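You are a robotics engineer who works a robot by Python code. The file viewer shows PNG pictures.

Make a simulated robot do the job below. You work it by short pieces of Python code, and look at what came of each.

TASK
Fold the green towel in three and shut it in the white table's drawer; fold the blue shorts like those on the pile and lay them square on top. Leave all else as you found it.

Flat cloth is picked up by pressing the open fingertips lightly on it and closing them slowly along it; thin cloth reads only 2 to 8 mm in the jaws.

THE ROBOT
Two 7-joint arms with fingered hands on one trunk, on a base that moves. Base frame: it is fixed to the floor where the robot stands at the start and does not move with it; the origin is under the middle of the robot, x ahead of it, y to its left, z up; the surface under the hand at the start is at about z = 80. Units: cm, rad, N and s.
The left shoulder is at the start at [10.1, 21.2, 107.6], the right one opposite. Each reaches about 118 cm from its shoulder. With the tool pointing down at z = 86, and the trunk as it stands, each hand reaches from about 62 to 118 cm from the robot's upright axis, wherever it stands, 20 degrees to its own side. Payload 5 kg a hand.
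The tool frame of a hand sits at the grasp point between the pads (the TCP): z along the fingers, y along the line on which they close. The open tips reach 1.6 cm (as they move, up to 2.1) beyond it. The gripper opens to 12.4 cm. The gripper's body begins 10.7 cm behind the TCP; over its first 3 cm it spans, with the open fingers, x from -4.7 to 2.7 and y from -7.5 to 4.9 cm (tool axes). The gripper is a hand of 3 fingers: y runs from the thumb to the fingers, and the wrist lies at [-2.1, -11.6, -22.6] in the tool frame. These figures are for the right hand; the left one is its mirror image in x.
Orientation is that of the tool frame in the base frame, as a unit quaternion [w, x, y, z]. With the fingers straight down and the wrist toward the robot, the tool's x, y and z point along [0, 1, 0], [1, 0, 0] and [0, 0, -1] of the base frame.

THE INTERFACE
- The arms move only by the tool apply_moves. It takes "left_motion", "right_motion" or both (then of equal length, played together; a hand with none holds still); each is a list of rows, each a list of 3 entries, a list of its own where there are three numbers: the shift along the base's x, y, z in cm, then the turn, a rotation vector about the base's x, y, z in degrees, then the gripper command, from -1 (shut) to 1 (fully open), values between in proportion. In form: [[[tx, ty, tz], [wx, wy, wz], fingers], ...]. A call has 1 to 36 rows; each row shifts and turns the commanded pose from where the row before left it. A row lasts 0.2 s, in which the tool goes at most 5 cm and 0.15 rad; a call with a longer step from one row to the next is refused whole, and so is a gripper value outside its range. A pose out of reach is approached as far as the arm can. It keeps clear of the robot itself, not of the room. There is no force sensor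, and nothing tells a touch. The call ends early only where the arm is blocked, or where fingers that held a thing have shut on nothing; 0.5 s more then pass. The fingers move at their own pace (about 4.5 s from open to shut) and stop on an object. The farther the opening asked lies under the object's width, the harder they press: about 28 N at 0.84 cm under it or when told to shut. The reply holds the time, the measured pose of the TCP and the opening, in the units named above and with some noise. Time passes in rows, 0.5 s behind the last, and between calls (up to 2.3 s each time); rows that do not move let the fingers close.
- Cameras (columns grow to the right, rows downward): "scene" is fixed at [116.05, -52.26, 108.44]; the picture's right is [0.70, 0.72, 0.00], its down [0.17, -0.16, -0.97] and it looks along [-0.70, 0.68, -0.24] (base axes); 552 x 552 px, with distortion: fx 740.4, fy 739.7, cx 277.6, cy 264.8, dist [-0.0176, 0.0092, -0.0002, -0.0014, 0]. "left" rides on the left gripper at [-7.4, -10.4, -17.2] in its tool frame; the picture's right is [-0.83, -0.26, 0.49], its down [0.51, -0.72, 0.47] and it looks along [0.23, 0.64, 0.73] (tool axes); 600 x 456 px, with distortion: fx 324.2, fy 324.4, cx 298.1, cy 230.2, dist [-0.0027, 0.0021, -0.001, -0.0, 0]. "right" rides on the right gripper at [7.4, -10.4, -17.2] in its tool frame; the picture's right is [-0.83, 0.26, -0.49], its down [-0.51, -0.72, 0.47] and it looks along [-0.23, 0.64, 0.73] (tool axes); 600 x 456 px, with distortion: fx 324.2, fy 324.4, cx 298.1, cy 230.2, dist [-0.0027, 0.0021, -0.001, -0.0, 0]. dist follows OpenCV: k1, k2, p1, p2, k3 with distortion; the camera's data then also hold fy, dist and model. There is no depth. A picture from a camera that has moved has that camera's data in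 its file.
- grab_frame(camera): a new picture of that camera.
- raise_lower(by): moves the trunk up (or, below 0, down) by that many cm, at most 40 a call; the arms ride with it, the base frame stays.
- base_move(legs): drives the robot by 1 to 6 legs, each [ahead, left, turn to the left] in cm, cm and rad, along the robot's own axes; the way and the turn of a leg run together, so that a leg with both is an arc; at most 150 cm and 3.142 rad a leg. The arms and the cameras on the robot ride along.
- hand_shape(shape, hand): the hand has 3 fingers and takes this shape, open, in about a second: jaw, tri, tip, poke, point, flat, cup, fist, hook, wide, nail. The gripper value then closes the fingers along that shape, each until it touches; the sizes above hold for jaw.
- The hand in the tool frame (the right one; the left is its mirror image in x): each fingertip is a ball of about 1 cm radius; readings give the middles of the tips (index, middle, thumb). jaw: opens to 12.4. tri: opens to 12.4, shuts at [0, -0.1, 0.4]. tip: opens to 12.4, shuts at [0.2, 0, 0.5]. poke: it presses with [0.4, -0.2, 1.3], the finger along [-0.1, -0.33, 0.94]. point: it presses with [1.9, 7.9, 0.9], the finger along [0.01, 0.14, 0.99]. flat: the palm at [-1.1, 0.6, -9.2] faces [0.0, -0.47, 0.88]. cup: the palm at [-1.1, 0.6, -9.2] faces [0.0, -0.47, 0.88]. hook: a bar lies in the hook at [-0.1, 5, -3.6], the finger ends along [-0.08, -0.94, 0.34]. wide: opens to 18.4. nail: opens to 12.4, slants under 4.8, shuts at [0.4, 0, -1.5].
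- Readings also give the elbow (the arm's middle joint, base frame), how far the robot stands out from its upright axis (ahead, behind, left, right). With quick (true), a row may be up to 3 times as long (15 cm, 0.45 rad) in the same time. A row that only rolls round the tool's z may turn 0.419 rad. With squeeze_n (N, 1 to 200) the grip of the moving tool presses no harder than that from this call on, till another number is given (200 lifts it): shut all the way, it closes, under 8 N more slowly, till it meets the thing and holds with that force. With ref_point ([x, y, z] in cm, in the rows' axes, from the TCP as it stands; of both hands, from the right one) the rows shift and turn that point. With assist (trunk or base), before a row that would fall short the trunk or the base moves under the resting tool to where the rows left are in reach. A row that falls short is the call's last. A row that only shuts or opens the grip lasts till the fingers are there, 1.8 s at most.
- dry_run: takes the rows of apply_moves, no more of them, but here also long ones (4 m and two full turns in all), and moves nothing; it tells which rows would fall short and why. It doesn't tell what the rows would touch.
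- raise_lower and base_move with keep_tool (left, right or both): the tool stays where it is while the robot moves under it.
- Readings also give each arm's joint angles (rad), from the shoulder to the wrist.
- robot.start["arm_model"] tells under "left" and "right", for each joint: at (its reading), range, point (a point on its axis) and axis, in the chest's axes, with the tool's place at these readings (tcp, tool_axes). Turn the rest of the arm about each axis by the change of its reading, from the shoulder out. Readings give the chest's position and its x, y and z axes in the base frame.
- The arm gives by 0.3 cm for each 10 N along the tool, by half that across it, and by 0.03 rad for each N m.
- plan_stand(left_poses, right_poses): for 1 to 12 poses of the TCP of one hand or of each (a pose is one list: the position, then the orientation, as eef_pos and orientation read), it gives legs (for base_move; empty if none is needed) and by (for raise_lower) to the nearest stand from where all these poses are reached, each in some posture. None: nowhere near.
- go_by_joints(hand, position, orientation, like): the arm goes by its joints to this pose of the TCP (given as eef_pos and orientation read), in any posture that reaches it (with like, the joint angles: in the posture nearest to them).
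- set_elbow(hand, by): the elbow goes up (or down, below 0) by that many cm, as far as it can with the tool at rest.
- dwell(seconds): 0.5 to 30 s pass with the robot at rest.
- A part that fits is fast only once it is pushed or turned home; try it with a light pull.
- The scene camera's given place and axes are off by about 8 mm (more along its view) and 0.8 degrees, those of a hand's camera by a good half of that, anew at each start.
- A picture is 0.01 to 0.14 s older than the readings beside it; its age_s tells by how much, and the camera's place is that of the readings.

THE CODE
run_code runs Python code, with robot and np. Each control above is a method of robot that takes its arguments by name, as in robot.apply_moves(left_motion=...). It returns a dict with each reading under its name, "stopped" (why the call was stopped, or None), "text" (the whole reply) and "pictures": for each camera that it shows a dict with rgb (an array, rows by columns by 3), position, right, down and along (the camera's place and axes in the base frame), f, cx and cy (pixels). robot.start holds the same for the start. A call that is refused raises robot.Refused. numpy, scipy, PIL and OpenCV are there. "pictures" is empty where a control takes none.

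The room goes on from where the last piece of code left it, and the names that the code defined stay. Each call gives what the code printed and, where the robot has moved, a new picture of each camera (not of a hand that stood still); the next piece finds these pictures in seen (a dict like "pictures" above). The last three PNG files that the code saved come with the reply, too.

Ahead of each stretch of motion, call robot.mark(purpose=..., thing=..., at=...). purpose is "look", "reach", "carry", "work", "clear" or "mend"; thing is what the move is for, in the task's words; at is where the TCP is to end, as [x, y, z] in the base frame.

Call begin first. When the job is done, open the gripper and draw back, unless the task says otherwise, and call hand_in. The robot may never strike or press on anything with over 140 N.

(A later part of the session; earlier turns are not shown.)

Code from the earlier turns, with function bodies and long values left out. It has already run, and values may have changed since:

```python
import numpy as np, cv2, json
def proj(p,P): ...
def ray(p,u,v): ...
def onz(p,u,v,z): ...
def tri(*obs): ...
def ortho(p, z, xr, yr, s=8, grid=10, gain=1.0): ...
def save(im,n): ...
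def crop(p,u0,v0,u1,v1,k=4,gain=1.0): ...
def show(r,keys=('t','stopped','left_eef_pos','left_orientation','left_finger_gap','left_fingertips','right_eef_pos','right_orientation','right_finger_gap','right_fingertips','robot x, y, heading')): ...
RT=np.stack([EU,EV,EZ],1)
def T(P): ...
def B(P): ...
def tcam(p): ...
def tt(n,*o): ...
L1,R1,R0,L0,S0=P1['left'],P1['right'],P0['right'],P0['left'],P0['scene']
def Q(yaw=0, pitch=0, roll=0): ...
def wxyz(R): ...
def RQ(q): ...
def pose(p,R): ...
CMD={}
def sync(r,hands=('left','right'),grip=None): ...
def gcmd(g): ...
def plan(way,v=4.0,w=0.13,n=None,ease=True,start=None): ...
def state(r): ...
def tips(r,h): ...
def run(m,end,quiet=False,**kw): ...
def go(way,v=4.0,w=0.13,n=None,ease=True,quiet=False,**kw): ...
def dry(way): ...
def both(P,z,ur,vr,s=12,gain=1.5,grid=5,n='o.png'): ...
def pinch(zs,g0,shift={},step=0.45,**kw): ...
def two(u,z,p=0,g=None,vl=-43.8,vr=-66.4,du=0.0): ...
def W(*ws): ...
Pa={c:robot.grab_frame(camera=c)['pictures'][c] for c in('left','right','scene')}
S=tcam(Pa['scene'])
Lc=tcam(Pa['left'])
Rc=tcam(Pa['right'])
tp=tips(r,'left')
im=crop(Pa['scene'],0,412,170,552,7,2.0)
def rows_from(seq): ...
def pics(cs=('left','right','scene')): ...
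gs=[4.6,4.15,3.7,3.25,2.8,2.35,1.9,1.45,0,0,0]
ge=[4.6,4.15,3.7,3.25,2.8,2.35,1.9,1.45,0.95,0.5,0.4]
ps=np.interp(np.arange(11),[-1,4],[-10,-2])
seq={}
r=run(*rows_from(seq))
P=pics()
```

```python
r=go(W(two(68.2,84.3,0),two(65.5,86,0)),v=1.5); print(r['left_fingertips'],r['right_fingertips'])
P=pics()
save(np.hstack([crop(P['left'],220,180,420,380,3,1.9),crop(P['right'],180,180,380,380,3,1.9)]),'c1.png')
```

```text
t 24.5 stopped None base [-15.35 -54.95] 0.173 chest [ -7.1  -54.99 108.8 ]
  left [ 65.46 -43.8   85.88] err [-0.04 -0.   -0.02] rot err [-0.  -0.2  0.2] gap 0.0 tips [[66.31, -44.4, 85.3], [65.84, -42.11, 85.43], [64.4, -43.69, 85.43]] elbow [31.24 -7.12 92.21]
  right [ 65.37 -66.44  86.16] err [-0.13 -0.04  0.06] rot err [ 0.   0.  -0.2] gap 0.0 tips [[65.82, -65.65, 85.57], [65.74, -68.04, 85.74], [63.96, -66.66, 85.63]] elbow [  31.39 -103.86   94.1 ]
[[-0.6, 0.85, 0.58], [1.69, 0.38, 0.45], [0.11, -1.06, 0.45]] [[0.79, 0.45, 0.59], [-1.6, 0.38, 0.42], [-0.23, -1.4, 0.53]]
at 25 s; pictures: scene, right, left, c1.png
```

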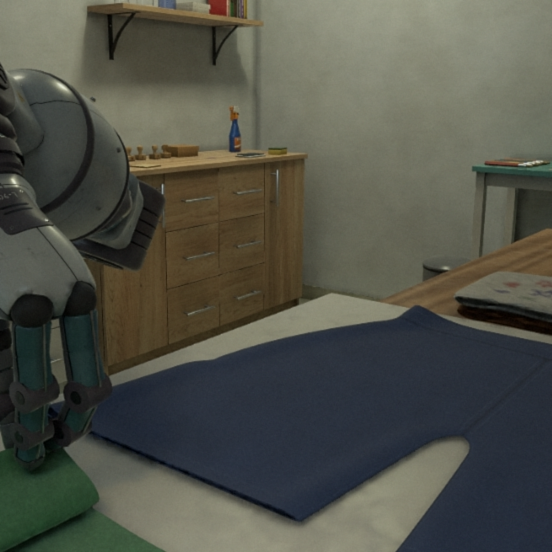

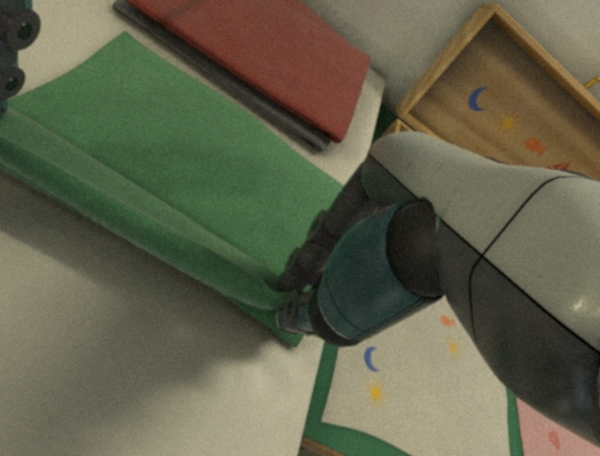

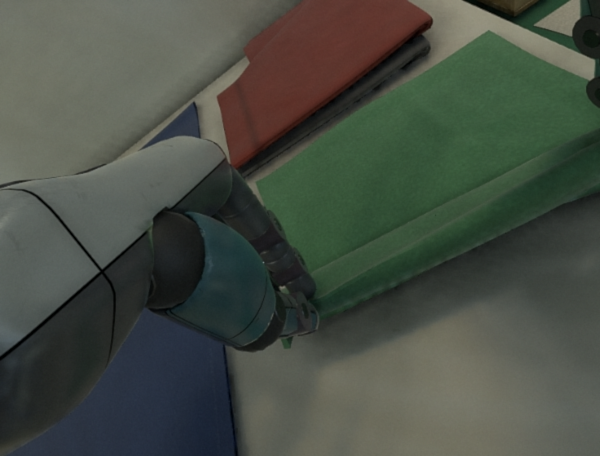

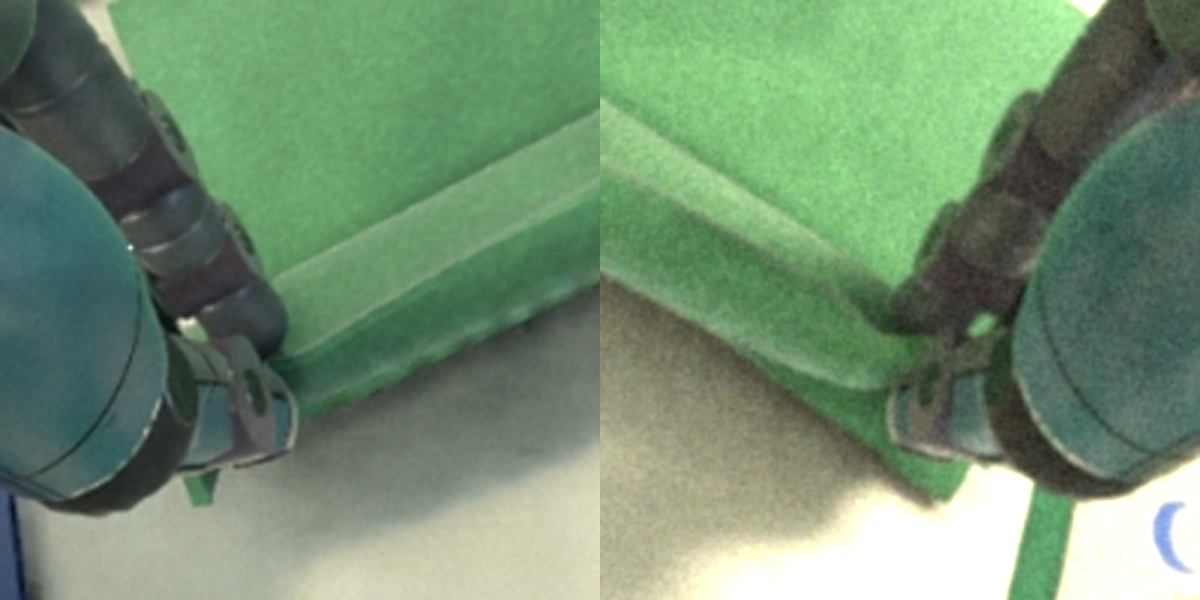

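```python
r=go(W(two(61,88.6,0),two(56.3,87.3,0),two(54.5,86.0,0)),v=2.2)
P=pics()
both(P,80,(45,95),(-78,-32),s=13,gain=1.7)
```

```text
t 26.5 stopped None base [-15.34 -54.95] 0.173 chest [ -7.08 -54.97 108.9 ]
  left [ 54.51 -43.8   85.86] err [ 0.01  0.   -0.04] rot err [-0.1 -0.1  0.2] gap 0.0 tips [[55.36, -44.4, 85.28], [54.89, -42.11, 85.41], [53.45, -43.69, 85.41]] elbow [27.96 -3.7  90.99]
  right [ 54.41 -66.46  86.14] err [-0.09 -0.06  0.04] rot err [ 0.   0.  -0.2] gap 0.0 tips [[54.86, -65.67, 85.55], [54.79, -68.06, 85.72], [53.01, -66.69, 85.61]] elbow [  28.   -107.52   93.68]
at 26 s; pictures: scene, right, left, o.png
```

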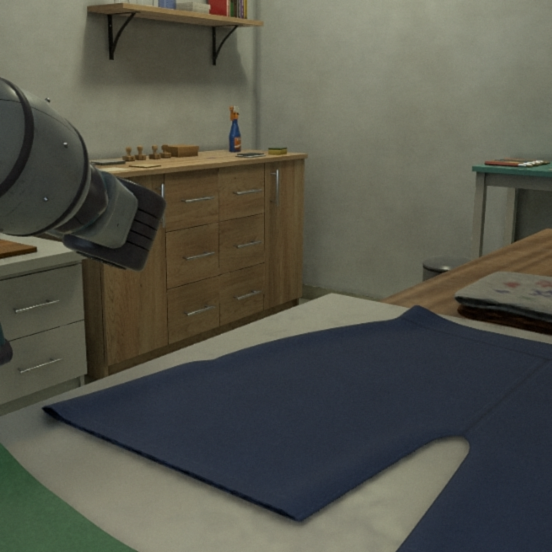

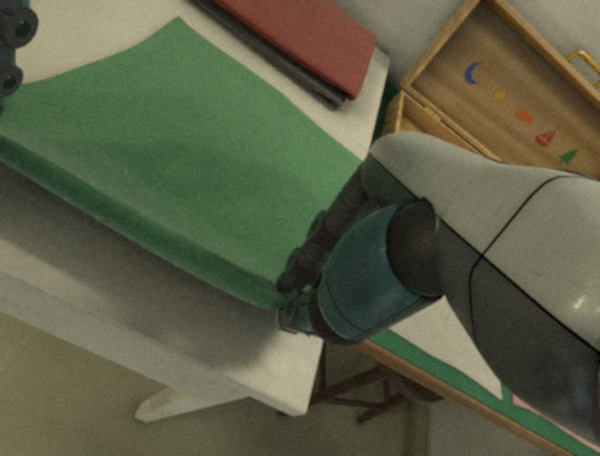

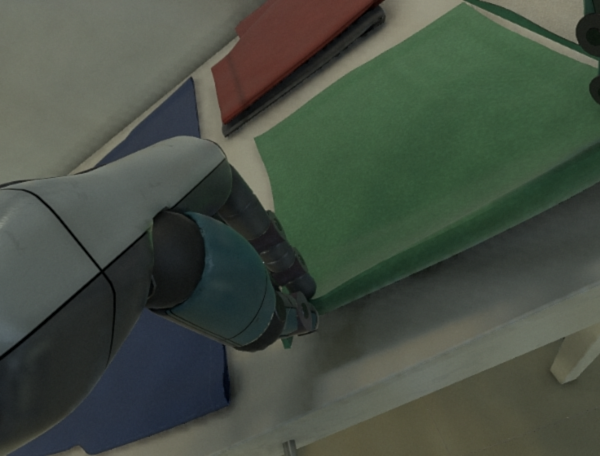

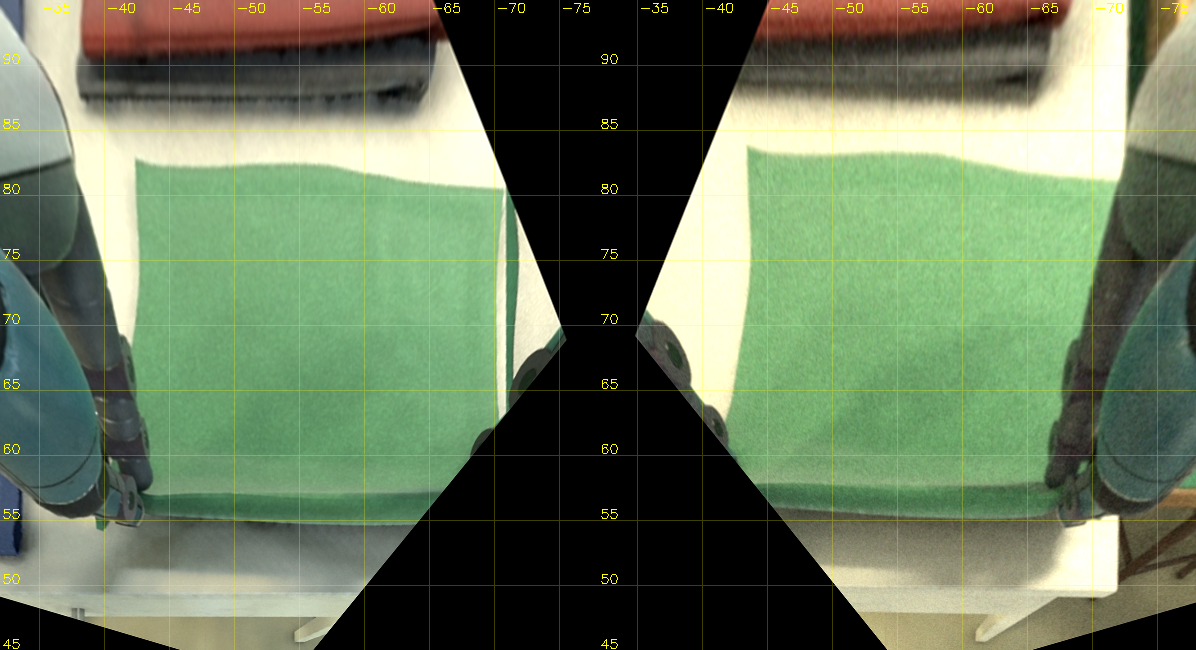

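```python
Lp=[(57,-44.0,87.3,-10),(60.5,-44.2,87.9,-22),(63.8,-44.4,86.5,-35),(65.4,-44.5,84.4,-45)]
Rp=[(56,-66.5,86.8,-10),(58.8,-66.6,86.8,-22),(61.2,-66.7,85.8,-35),(62.3,-66.8,84.3,-45)]
way={'left':[([u,v,z],Q(0,p),None) for u,v,z,p in Lp],'right':[([u,v,z],Q(0,p),None) for u,v,z,p in Rp]}
dry(way)
```

```text
every row is in reach
left fingertips at the last pose, as now bent (base frame): [[72.3, -33.2, 83.3], [71.6, -31.0, 83.8], [70.8, -32.8, 84.8]]
right fingertips at the last pose, as now bent (base frame): [[72.5, -54.5, 83.6], [73.0, -56.8, 83.8], [71.4, -55.7, 85.0]]
at 26 s; pictures: scene
```

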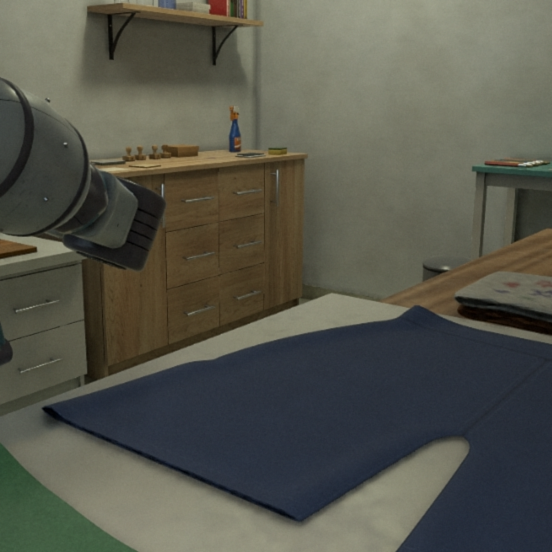

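```python
robot.mark(purpose='work',thing='green towel, first fold',at=[float(x) for x in B([63,-66.8,83])])
r=go(way,v=2.0)
print(r['left_joint angles'],r['right_joint angles'])
P=pics()
both(P,80.3,(45,95),(-78,-32),s=13,gain=1.7)
```

```text
t 28.8 stopped None base [-15.35 -54.95] 0.173 chest [ -7.07 -54.97 108.89]
  left [ 65.38 -44.52  84.38] err [-0.02 -0.02 -0.02] rot err [ 0.   0.2 -0.1] gap 0.0 tips [[65.52, -45.14, 83.47], [65.31, -42.83, 83.93], [64.17, -44.43, 84.9]] elbow [ 38.51 -15.58 102.3 ]
  right [ 62.22 -66.88  84.39] err [-0.08 -0.08  0.09] rot err [ 0.2  0.2 -0.1] gap 0.0 tips [[62.14, -66.14, 83.74], [62.24, -68.55, 83.94], [60.83, -66.93, 85.1]] elbow [ 36.98 -97.92 102.41]
[2.066, 0.461, -1.293, 1.234, 1.477, -1.833, 0.757] [2.066, 0.546, -1.316, 1.37, -1.621, 1.817, -2.32]
at 29 s; pictures: scene, right, left, o.png
```

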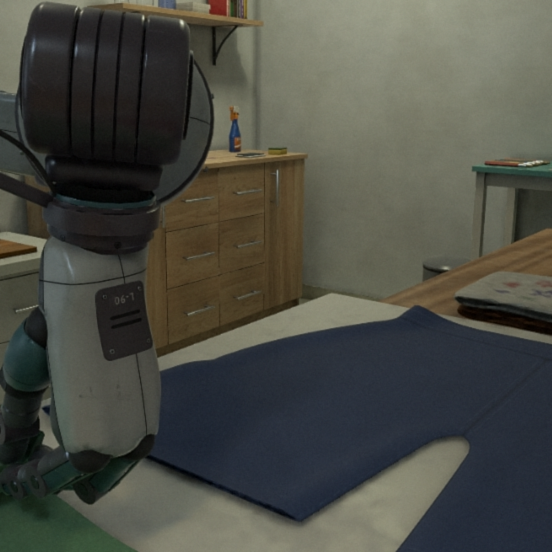

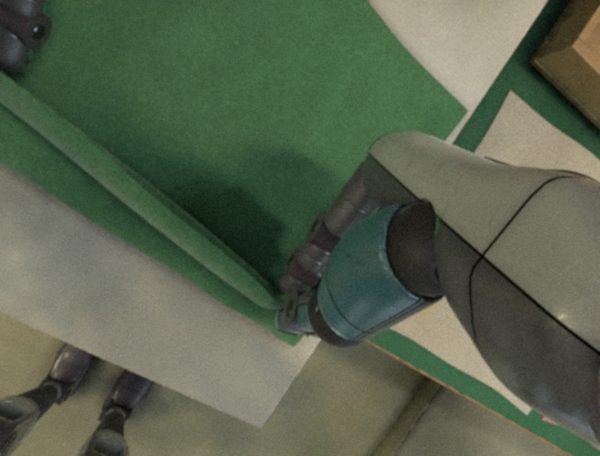

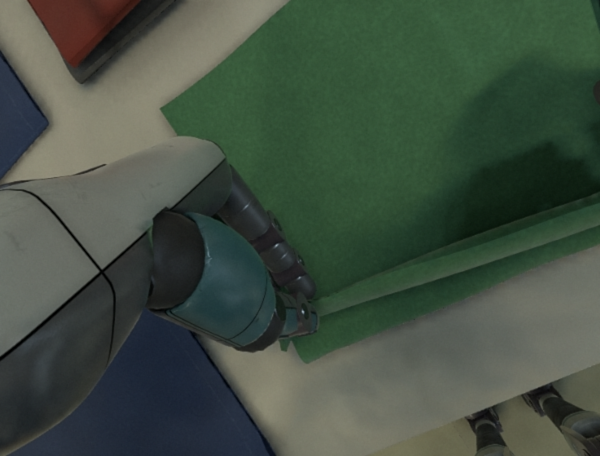

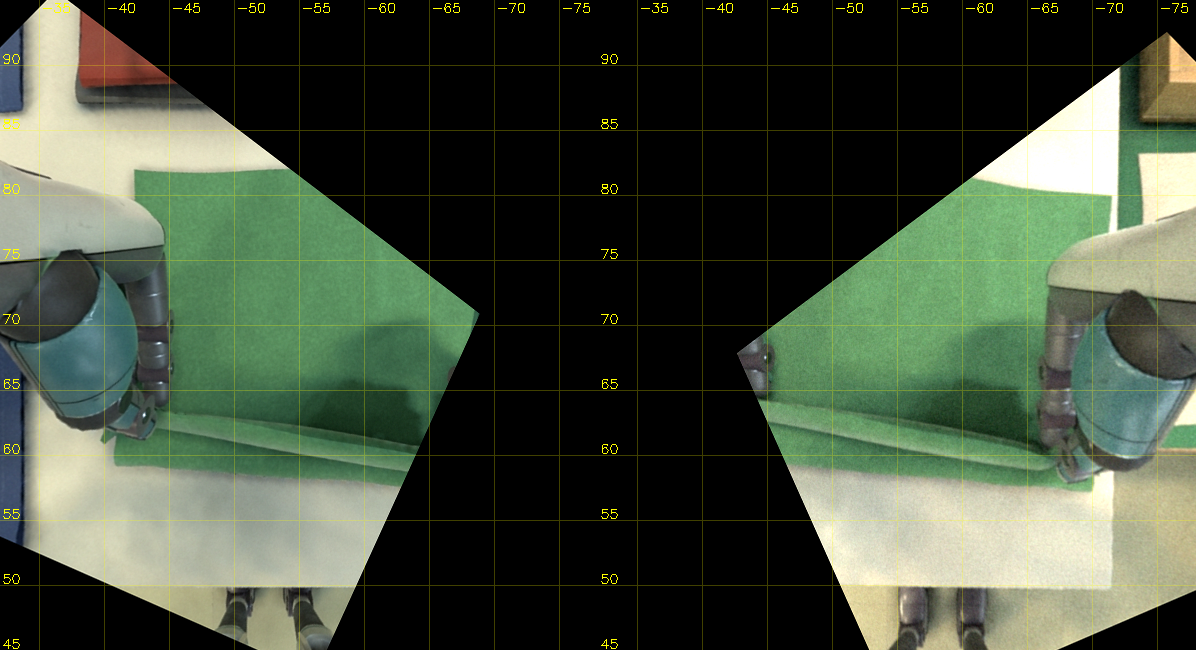

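```python
r=go({'left':[([65.9,-44.5,82.8],None,None)],'right':[([62.9,-66.8,82.85],None,None)]},n=3,quiet=True)
robot.mark(purpose='clear',thing='green towel, first fold',at=[float(x) for x in B([70,-67,87])])
seq={}
for h in('left','right'):
    p=CMD[h]['p'].copy();sq=[]
    for du,dz,g,pt in[(0,0.1,1.5,-45),(0.1,0.35,2,-45),(0.3,0.7,2.5,-45),(0.9,1.0,3,-45),(2.0,1.5,3,-44),(3.6,2.3,3,-41),(5.3,3.2,3,-37),(6.6,3.9,3,-33),(7.3,4.2,3,-30)]:
        sq.append((p+[du,0,dz],Q(0,pt),g))
    seq[h]=sq
r=run(*rows_from(seq))
P=pics()
both(P,80.3,(45,95),(-78,-32),s=13,gain=1.7)
```

```text
t 32.3 stopped None base [-15.35 -54.95] 0.173 chest [ -7.08 -54.97 108.81]
  left [ 73.1  -44.48  87.07] err [-0.1   0.02  0.07] rot err [ 0.1  0.3 -0.2] gap 3.15 tips [[74.97, -45.31, 85.52], [75.02, -42.93, 85.38], [70.72, -44.43, 88.13]] elbow [ 39.23 -16.72 104.81]
  right [ 70.13 -66.87  87.17] err [-0.07 -0.07  0.12] rot err [-0.1  0.3 -0.1] gap 2.81 tips [[72.14, -65.95, 85.42], [71.99, -68.42, 85.53], [67.69, -66.92, 88.09]] elbow [ 37.78 -96.74 104.79]
at 32 s; pictures: scene, right, left, o.png
```

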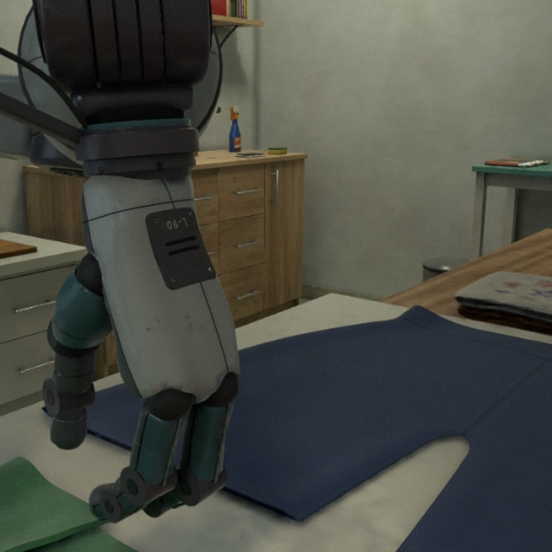

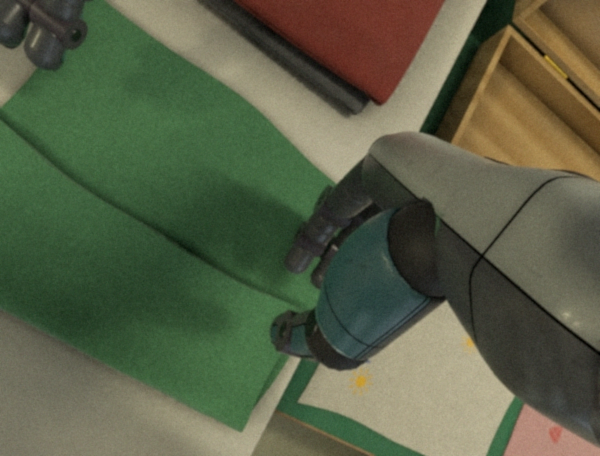

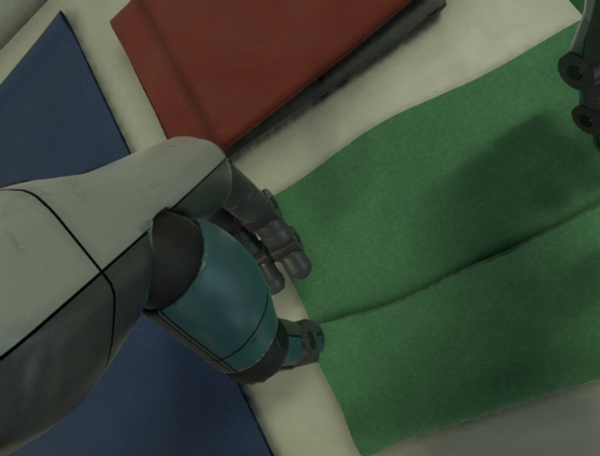

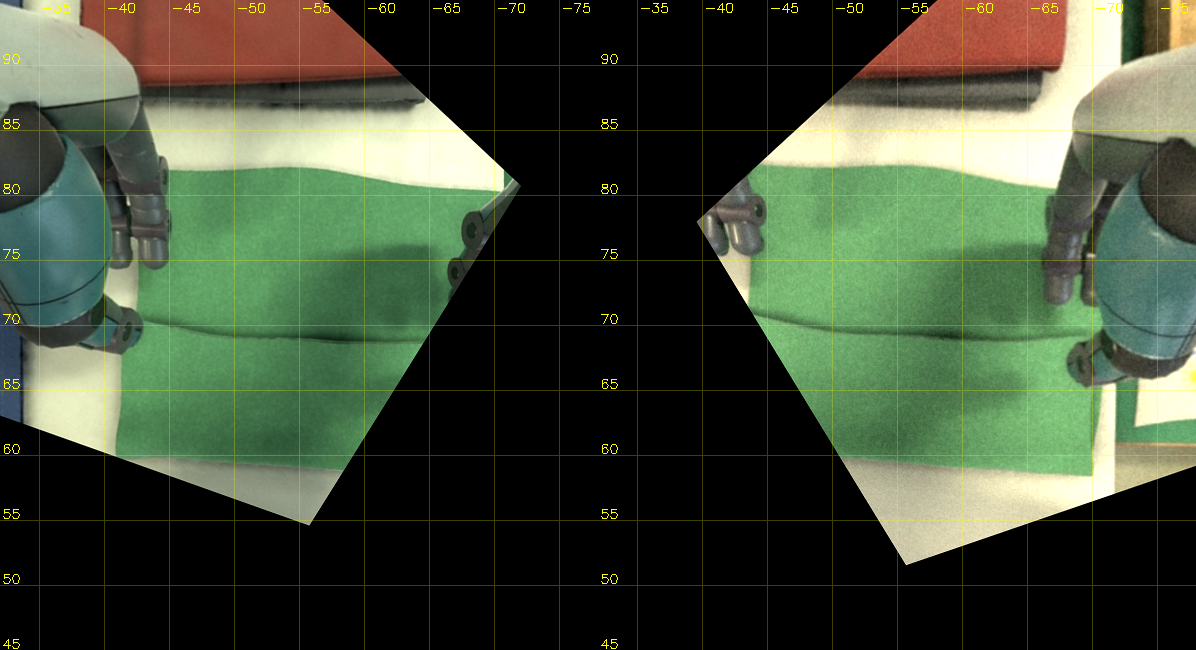

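```python
robot.mark(purpose='reach',thing='green towel, far corners',at=[float(x) for x in B([77.4,-68.2,81.7])])
way={'left':[([78.3,-45.6,85.5],Q(-3,-6),3.7),([79.0,-45.7,83.2],Q(-3,0),3.7),([79.0,-45.7,81.5],Q(-3,0),3.7)],
     'right':[([76.5,-68.0,85.5],Q(-3,-6),3.7),([77.4,-68.2,83.2],Q(-3,0),3.7),([77.4,-68.2,81.7],Q(-3,0),3.7)]}
r=go(way,v=2.0)
P=pics()
both(P,80.2,(55,95),(-78,-38),s=15,gain=1.7)
```

```text
t 34.3 stopped None base [-15.35 -54.95] 0.173 chest [ -7.16 -54.99 108.83]
  left [ 78.97 -45.7   81.79] err [-0.03  0.    0.29] rot err [ 0.1 -0.3  0.1] gap 3.86 tips [[81.67, -46.62, 81.41], [81.83, -44.23, 81.25], [75.9, -45.41, 81.5]] elbow [ 36.44 -11.65 100.3 ]
  right [ 77.33 -68.27  82.11] err [-0.07 -0.07  0.41] rot err [-0.  -0.3 -0.2] gap 3.54 tips [[80.13, -67.62, 81.58], [79.95, -69.97, 81.64], [74.38, -68.14, 81.7]] elbow [  34.85 -101.4   101.2 ]
at 34 s; pictures: scene, right, left, o.png
```

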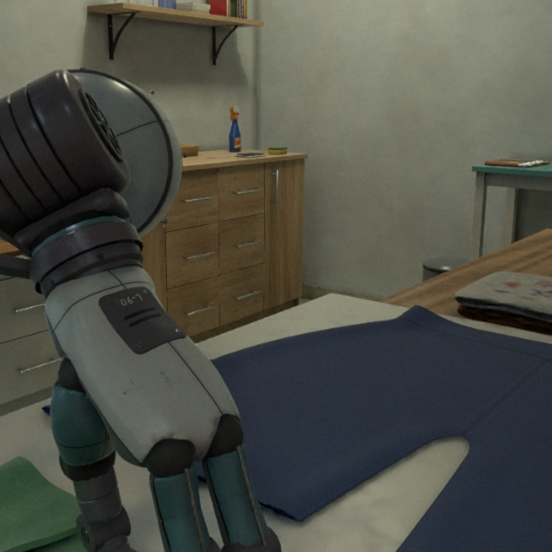

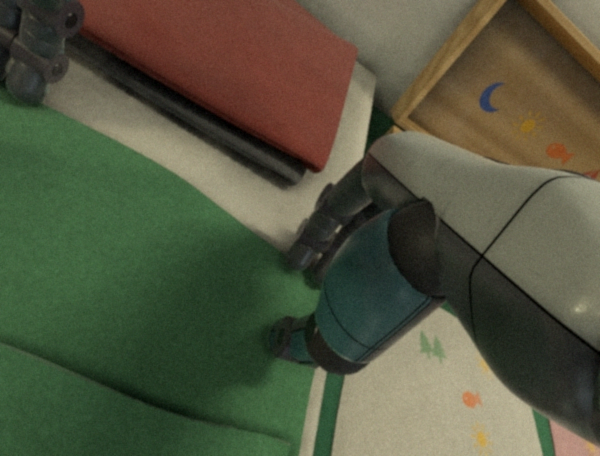

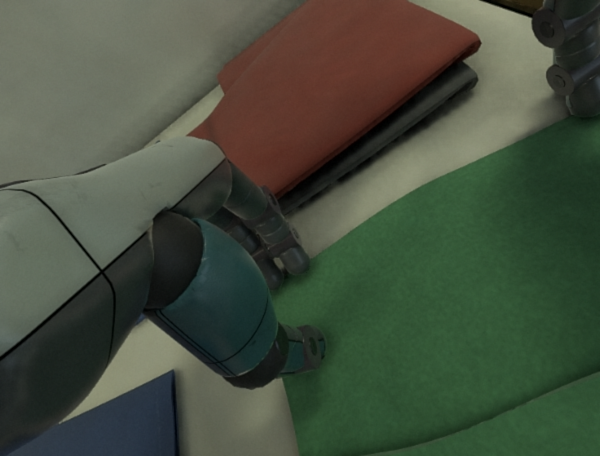

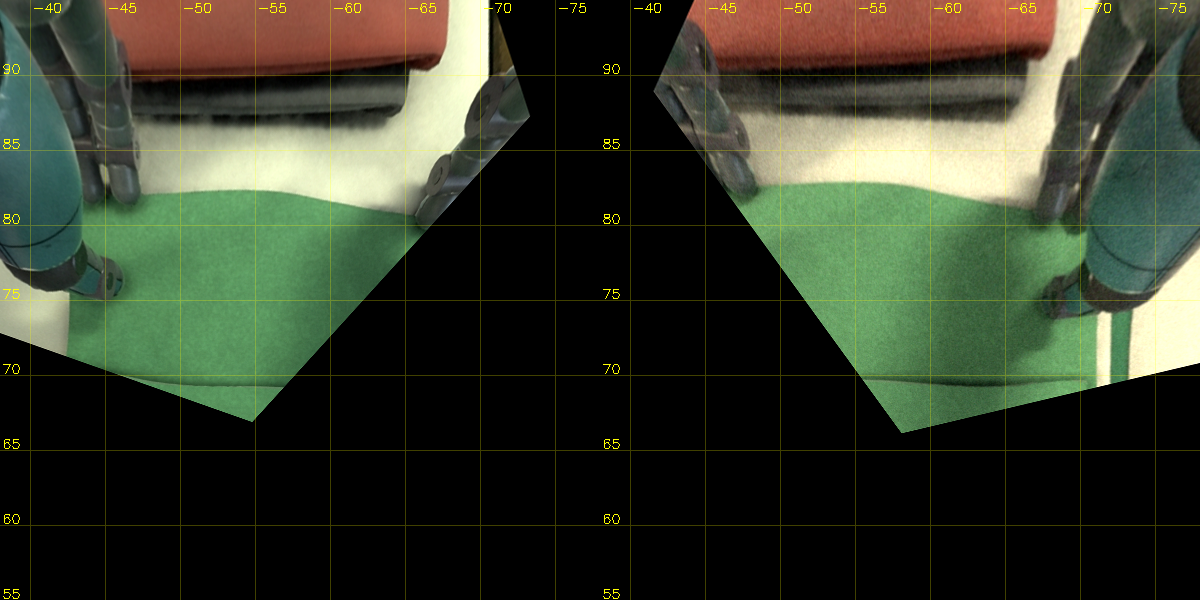

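```python
robot.mark(purpose='work',thing='green towel, second fold',at=[float(x) for x in B([66.5,-67.6,83.6])])
r=pinch({'left':81.5,'right':81.8},3.7,shift={'left':[-1.5,0.08,0],'right':[-1.5,0.08,0]})
P=pics()
both(P,80.2,(55,95),(-78,-38),s=15,gain=1.7)
pts=[(76,84.5,8),(73,86.3,20),(70,85.8,32),(68.6,84.7,40)]
way={'left':[([u,-45.65+0.05*(77.5-u),z],Q(-3,p),None) for u,z,p in pts],'right':[([u-1.5,-68.1+0.05*(77.5-u),z+0.25],Q(-3,p),None) for u,z,p in pts]}
dry(way)
```

```text
t 36.4 stopped None base [-15.35 -54.95] 0.173 chest [ -7.14 -54.99 108.74]
  left [ 77.41 -45.59  81.71] err [-0.09  0.03  0.21] rot err [ 0.1 -0.3  0.2] gap 1.05 tips [[78.82, -46.57, 81.32], [78.55, -44.09, 81.52], [76.78, -45.65, 81.74]] elbow [ 35.92 -10.57 100.5 ]
  right [ 75.72 -68.12  82.08] err [-0.18 -0.    0.28] rot err [-0.  -0.2 -0.2] gap 0.75 tips [[76.77, -67.35, 81.74], [76.49, -69.61, 81.91], [75.83, -68.19, 82.28]] elbow [  34.29 -102.34  101.11]
right hand would fall short: row 3, 4 (row 3: joint 5 at its end (1 is at the shoulder); short by 0.4 cm and 0.035 rad; another posture of the arm reaches the last pose; with assist the robot looks for a place from which the rows are in reach)
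left fingertips at the last pose, as now bent (base frame): [[76.6, -33.6, 85.3], [75.9, -31.2, 85.2], [74.8, -33.1, 84.3]]
right fingertips at the last pose, as now bent (base frame): [[78.5, -54.4, 85.4], [78.5, -56.7, 85.4], [77.5, -55.4, 85.2]]
at 36 s; pictures: scene, right, left, o.png
```

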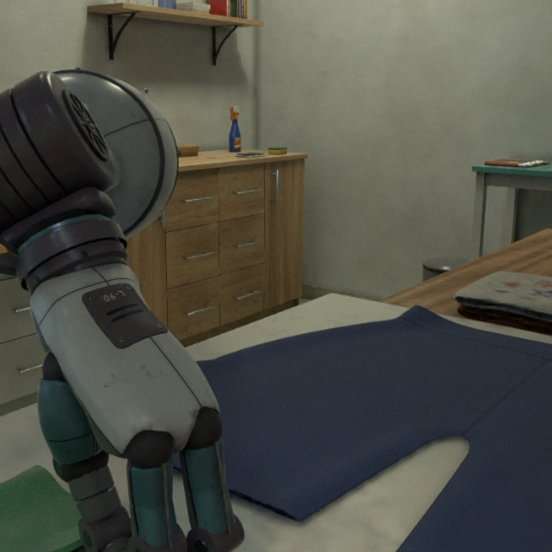

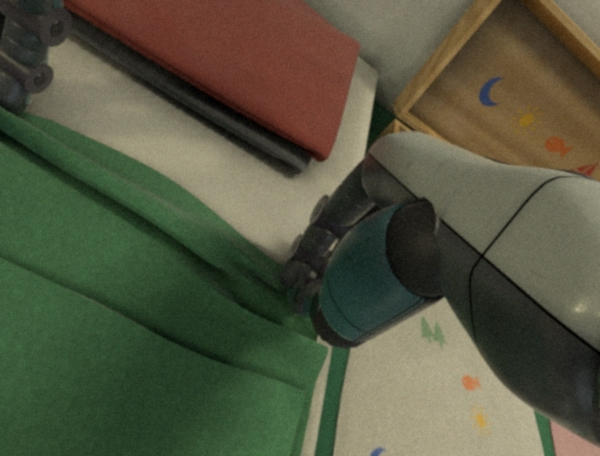

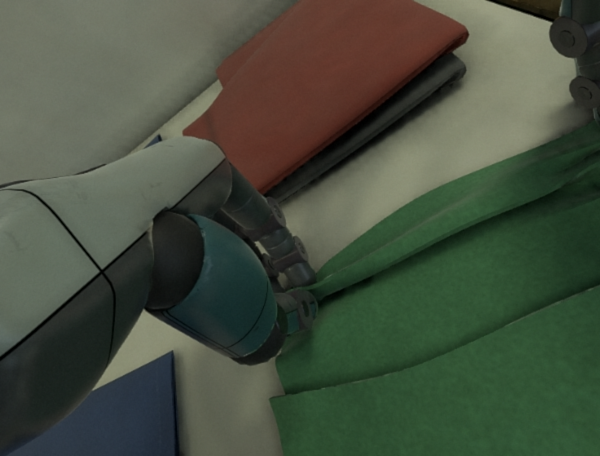

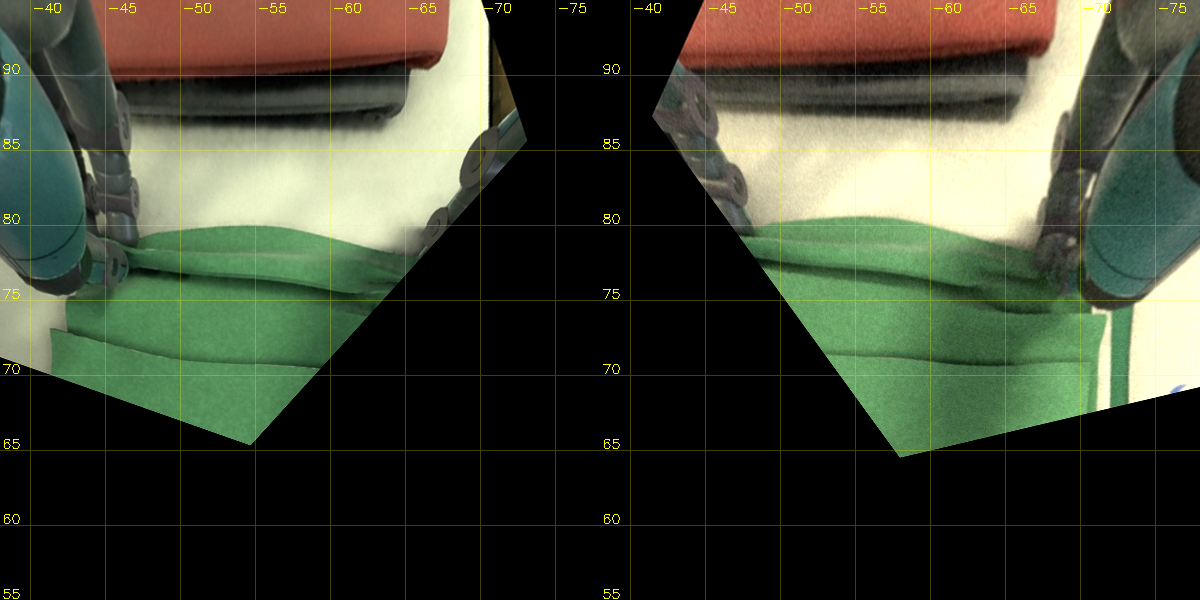

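```python
print(r['right_joint angles'],r['left_joint angles'])
for pm,ro in[(28,0),(33,10),(33,-10),(38,15)]:
    pts=[(76.3,84.3,0.2),(73.8,85.8,0.5),(71,85.5,0.8),(69.6,84.6,1),(68.9,83.5,1),(64,86,1)]
    way={'right':[([u-1.5,-68.1+0.05*(77.5-u),z+0.25],Q(-3,p*pm,p*ro),None) for u,z,p in pts]}
    print(pm,ro);dry(way)
```

```text
[2.032, 0.651, -1.372, 1.583, -2.257, 1.297, -2.124] [2.025, 0.578, -1.36, 1.504, 0.908, -1.246, 0.911]
28 0
every row is in reach
right fingertips at the last pose, as now bent (base frame): [[74.0, -54.9, 86.4], [74.0, -57.2, 86.5], [73.0, -55.9, 86.5]]
33 10
right hand would fall short: row 4, 5, 6 (row 4: joint 5 at its end (1 is at the shoulder); short by 1.0 cm and 0.07 rad; another posture of the arm reaches the last pose; with assist the robot looks for a place from which the rows are in reach)
right fingertips at the last pose, as now bent (base frame): [[73.9, -54.9, 86.7], [74.1, -57.2, 86.4], [73.0, -56.0, 86.5]]
33 -10
every row is in reach
right fingertips at the last pose, as now bent (base frame): [[74.0, -55.0, 86.4], [73.8, -57.3, 86.8], [73.0, -55.9, 86.6]]
38 15
right hand would fall short: row 4, 5, 6 (row 4: joint 5 at its end (1 is at the shoulder); short by 1.8 cm and 0.157 rad; another posture of the arm reaches the last pose; with assist the robot looks for a place from which the rows are in reach)
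right fingertips at the last pose, as now bent (base frame): [[73.8, -54.9, 86.8], [74.1, -57.1, 86.4], [73.0, -56.0, 86.5]]
at 36 s; pictures: scene
```

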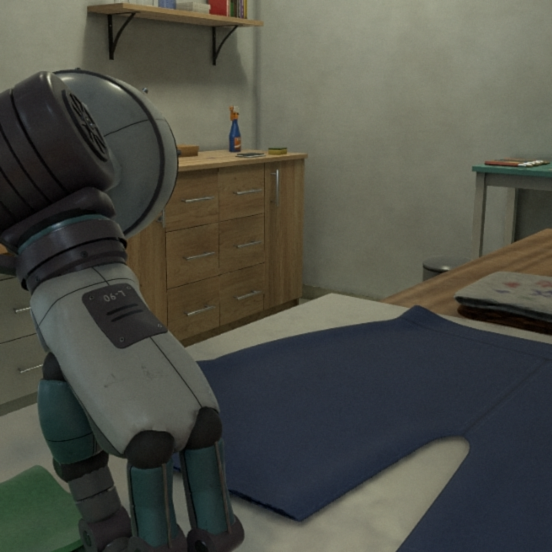

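```python
pts=[(76.3,84.3,0.2),(73.8,85.8,0.5),(71,85.4,0.8),(69.7,84.5,1)]
way={'left':[([u,-45.6+0.05*(77.5-u),z],Q(-3,p*28,p*2),None) for u,z,p in pts],'right':[([u-1.5,-68.1+0.05*(77.5-u),z+0.25],Q(-3,p*28,-p*2),None) for u,z,p in pts]}
r=go(way,v=2.0)
P=pics()
both(P,80.5,(50,90),(-78,-38),s=15,gain=1.7)
```

```text
t 38.4 stopped None base [-15.34 -54.95] 0.173 chest [ -7.05 -55.   108.87]
  left [ 69.61 -45.18  84.49] err [-0.09  0.03 -0.01] rot err [0.1 0.2 0.1] gap 0.66 tips [[71.06, -45.9, 84.66], [70.73, -43.73, 84.8], [69.09, -45.27, 84.09]] elbow [29.74 -2.9  97.3 ]
  right [ 68.14 -67.79  84.82] err [-0.06 -0.08  0.07] rot err [ 0.1 -0.1 -0.1] gap 0.34 tips [[69.3, -67.03, 84.87], [68.65, -69.36, 84.86], [68.19, -67.94, 84.94]] elbow [  29.35 -108.57  101.22]
at 38 s; pictures: scene, right, left, o.png
```

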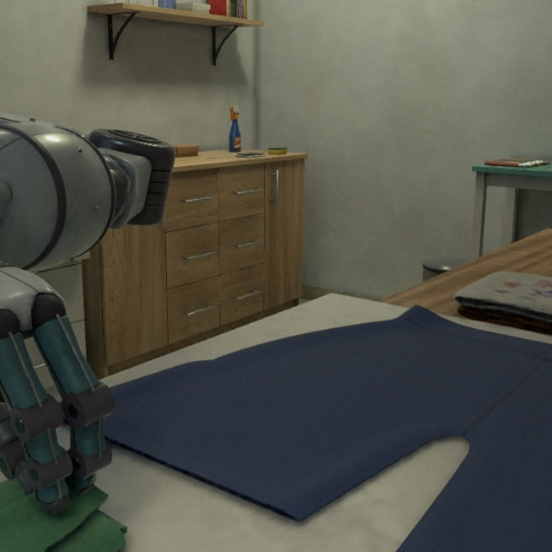

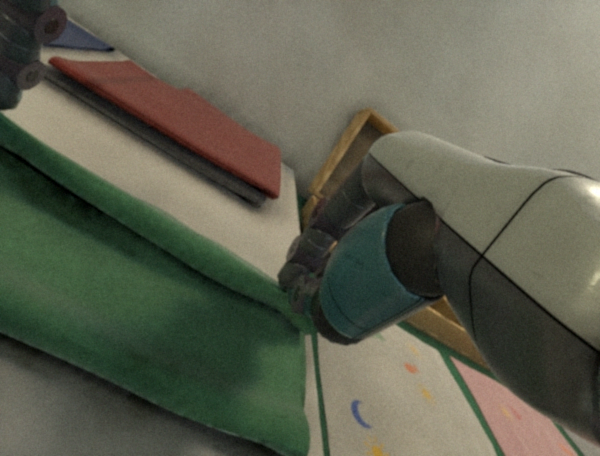

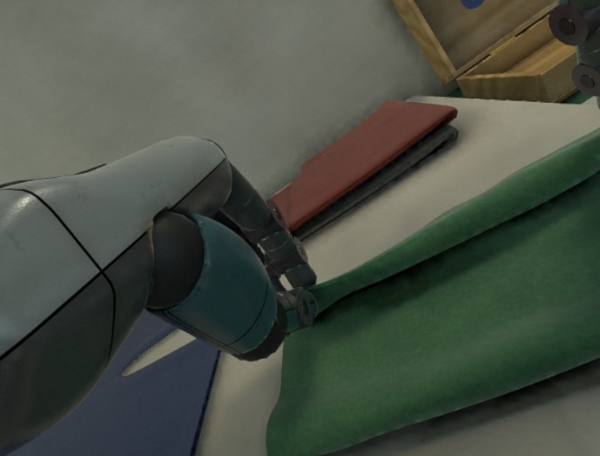

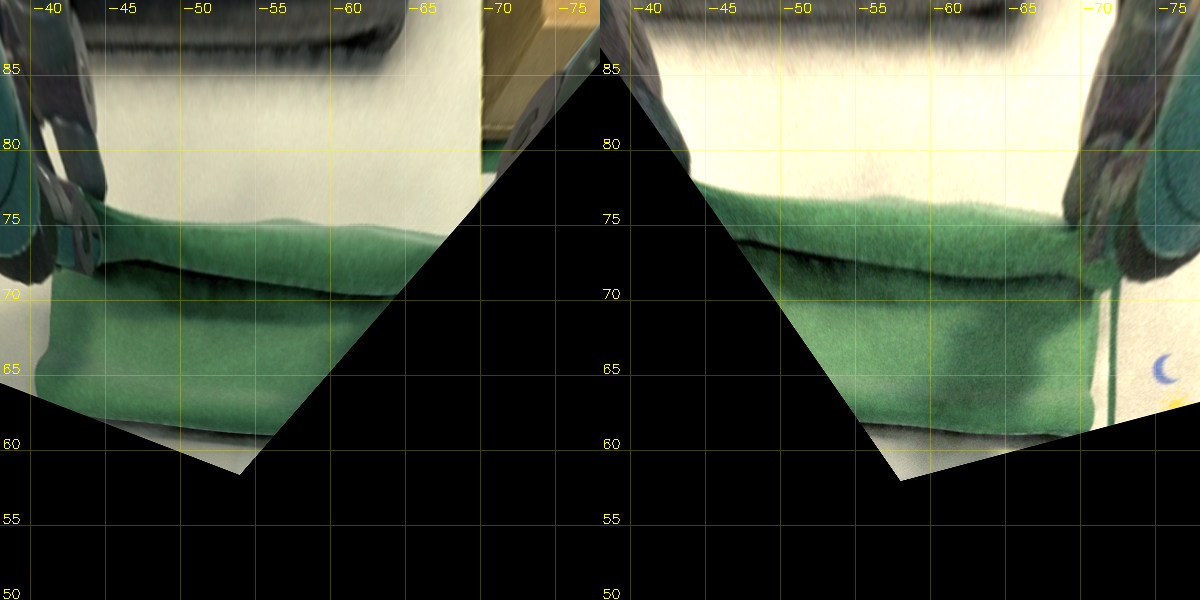

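```python
S=tcam(P['scene'])
def onv(p,u,v,val,ax=1):
    d=ray(p,u,v);o=np.array(p['position']);return o+d*(val-o[ax])/d[ax]
for px in[(126,529),(122,548),(107,497)]:
    print(px,onv(S,px[0]+9,px[1]-8,-42.5).round(1),onv(S,px[0]+9,px[1]-8,81,2).round(1))
save(crop(P['scene'],0,412,170,552,6,2.0),'c1.png')
```

```text
(126, 529) [ 73.2 -42.5  81.2] [ 72.9 -42.3  81. ]
(122, 548) [ 72.7 -42.5  79.6] [ 74.2 -43.9  81. ]
(107, 497) [ 71.5 -42.5  82.9] [ 68.9 -40.3  81. ]
at 38 s; pictures: c1.png
```

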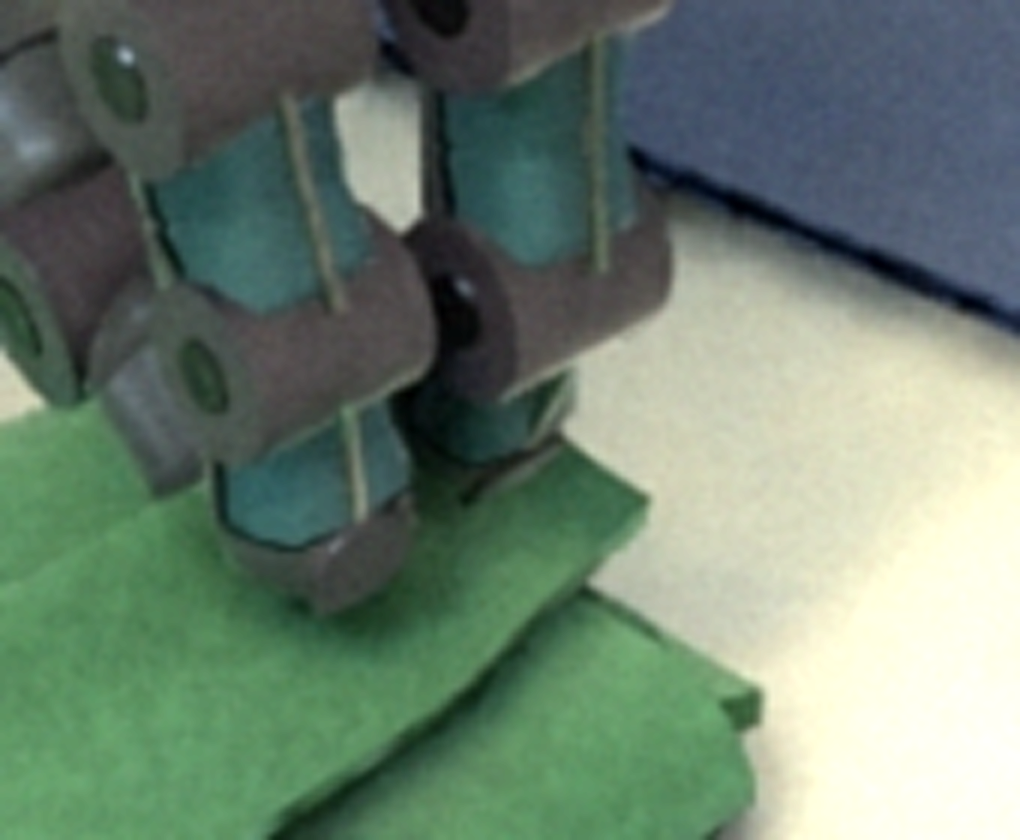

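```python
r=go({'left':[([68.6,-45.15,83.7],None,None)],'right':[([67.1,-67.65,83.9],None,None)]},n=3,quiet=True)
robot.mark(purpose='clear',thing='green towel, second fold',at=[float(x) for x in B([58,-67,90])])
seq={}
for h,sg in(('left',1),('right',-1)):
    p=CMD[h]['p'].copy();sq=[]
    for du,dz,g,pt in[(0,0.1,1.5,28),(-0.1,0.3,2,28),(-0.3,0.55,2.5,28),(-0.8,0.9,3,28),(-1.8,1.4,3,27),(-3.3,2.2,3.5,25),(-5.0,3.3,4,22),(-6.6,4.6,4.5,18),(-7.8,5.8,5,14),(-8.5,6.5,5.5,11)]:
        sq.append((p+[du,0,dz],Q(-3,pt,sg*2),g))
    seq[h]=sq
r=run(*rows_from(seq))
P=pics()
both(P,81,(50,90),(-78,-38),s=15,gain=1.7)
```

```text
t 41.8 stopped None base [-15.34 -54.95] 0.173 chest [ -7.07 -54.98 108.86]
  left [ 60.03 -45.14  90.16] err [-0.07  0.01 -0.04] rot err [-0.1 -0.   0.1] gap 4.9 tips [[63.59, -46.15, 90.34], [63.71, -43.68, 90.4], [56.46, -44.92, 89.03]] elbow [ 29.93  -1.84 102.39]
  right [ 58.49 -67.67  90.52] err [-0.11 -0.02  0.12] rot err [-0.1 -0.3  0.1] gap 4.81 tips [[62.11, -67.01, 90.75], [61.93, -69.47, 90.82], [55.0, -67.46, 89.4]] elbow [  28.37 -110.15  109.  ]
at 42 s; pictures: scene, right, left, o.png
```

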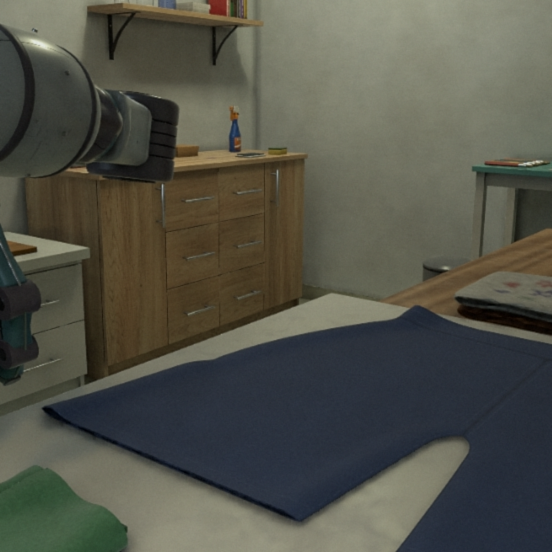

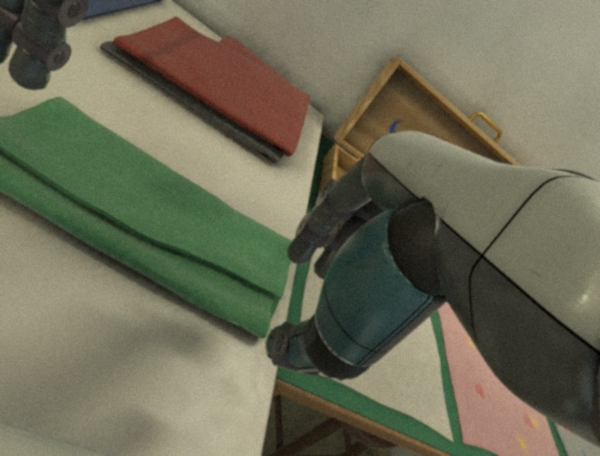

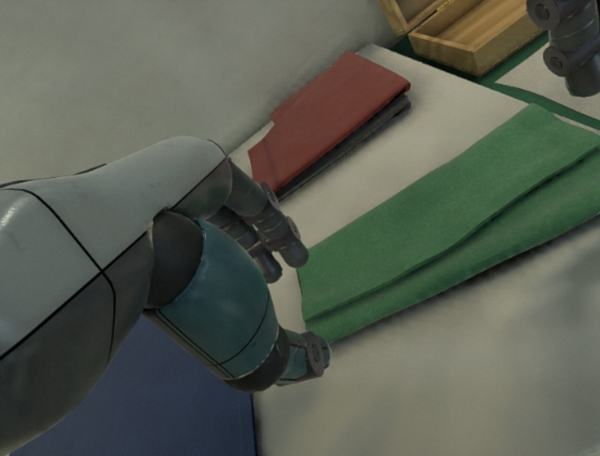

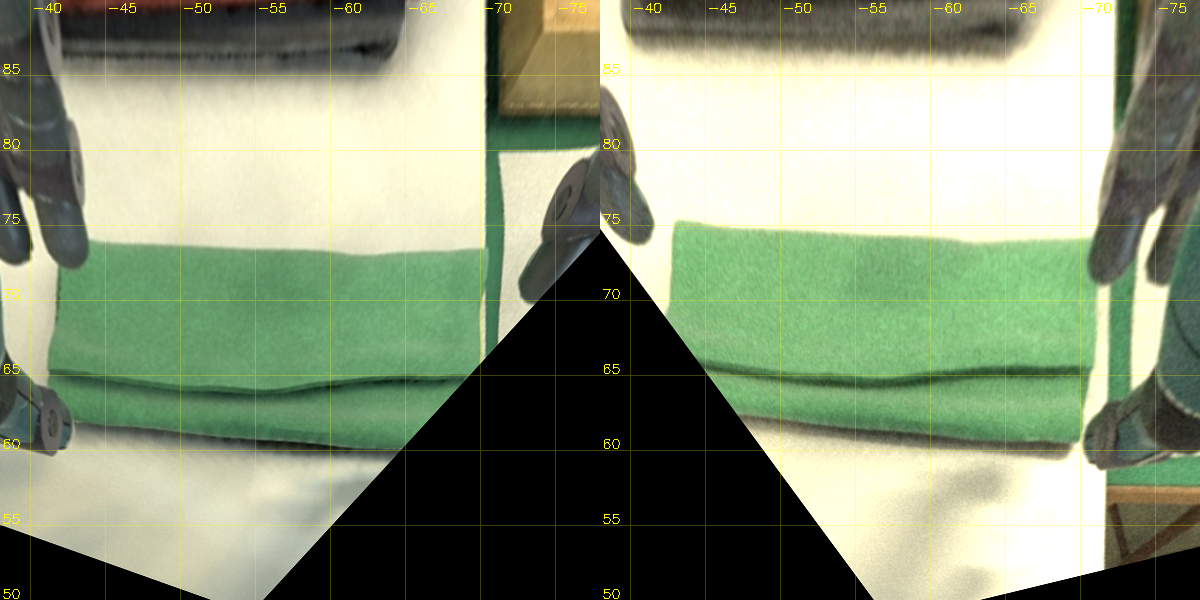

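```python
P3=P
l1=tcam(L1);print(l1['position'])
for n,px in[('post L',(369.5,336.5)),('post R',(466.8,290)),('front bottom',(500,292)),('table edge',(500,236.5)),('top lower',(500,244.5))]:
    print(n,onv(l1,*px,49.8,0).round(2))
zb=onv(l1,369.5,336.5,49.8,0)[2]
print('bar',onz(l1,400,353.5,zb).round(2),onz(l1,465,325,zb).round(2))
r0=tcam(R0);print('bar R0',onz(r0,30,450.5,zb).round(2),onz(r0,176,445,zb).round(2),onz(r0,15,414,zb).round(2), r0['position'])
r1=tcam(R1);print('front right',onv(r1,113,298,49.8,0).round(1),onv(r1,123,268,49.8,0).round(1),'front left',onv(l1,233,416,49.8,0).round(1),onv(l1,170,420,49.8,0).round(1))
save(np.vstack([crop(R1,0,160,240,330,5,1.7),crop(L1,110,370,350,456,5,1.7)]),'c1.png')
def stand(l,rr):
    o=robot.plan_stand(left_poses=[pose(*a) for a in l],right_poses=[pose(*a) for a in rr]) if rr else robot.plan_stand(left_poses=[pose(*a) for a in l])
    print(o['text'].replace('\n',' '))
for pt in(45,60,75):
    stand([([47,-27,71.5],Q(0,pt)),([22,-27,71.5],Q(0,pt))],None)
stand([([68,-45,82],Q(-90)),([36,-34,72],Q(-90)),([36,-34,88],Q(-90))],[([66,-68,82],Q(90)),([36,-57,72],Q(90)),([36,-57,88],Q(90))])
```

```text
[ 33.98459592 -29.38326463 116.94      ]
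post L [ 49.8  -19.38  71.62]
post R [ 49.8  -33.7   71.61]
front bottom [ 49.8  -37.86  65.13]
table edge [ 49.8  -38.5   81.61]
top lower [ 49.8  -38.43  79.79]
bar [ 46.1  -22.27  71.62] [ 46.01 -31.15  71.62]
bar R0 [ 46.82 -22.69  71.62] [ 48.65 -34.55  71.62] [ 49.17 -20.33  71.62] [ 47.98600365 -25.87524789 111.71      ]
front right [ 49.8 -67.   67.5] [ 49.8 -67.2  77.4] front left [49.8 10.5 65.1] [49.8 13.9 76.2]
legs: [] by: 10.0
legs: [] by: 0.0
legs: [] by: 0.0
legs: [] by: -10.0
at 42 s; pictures: scene, c1.png
```

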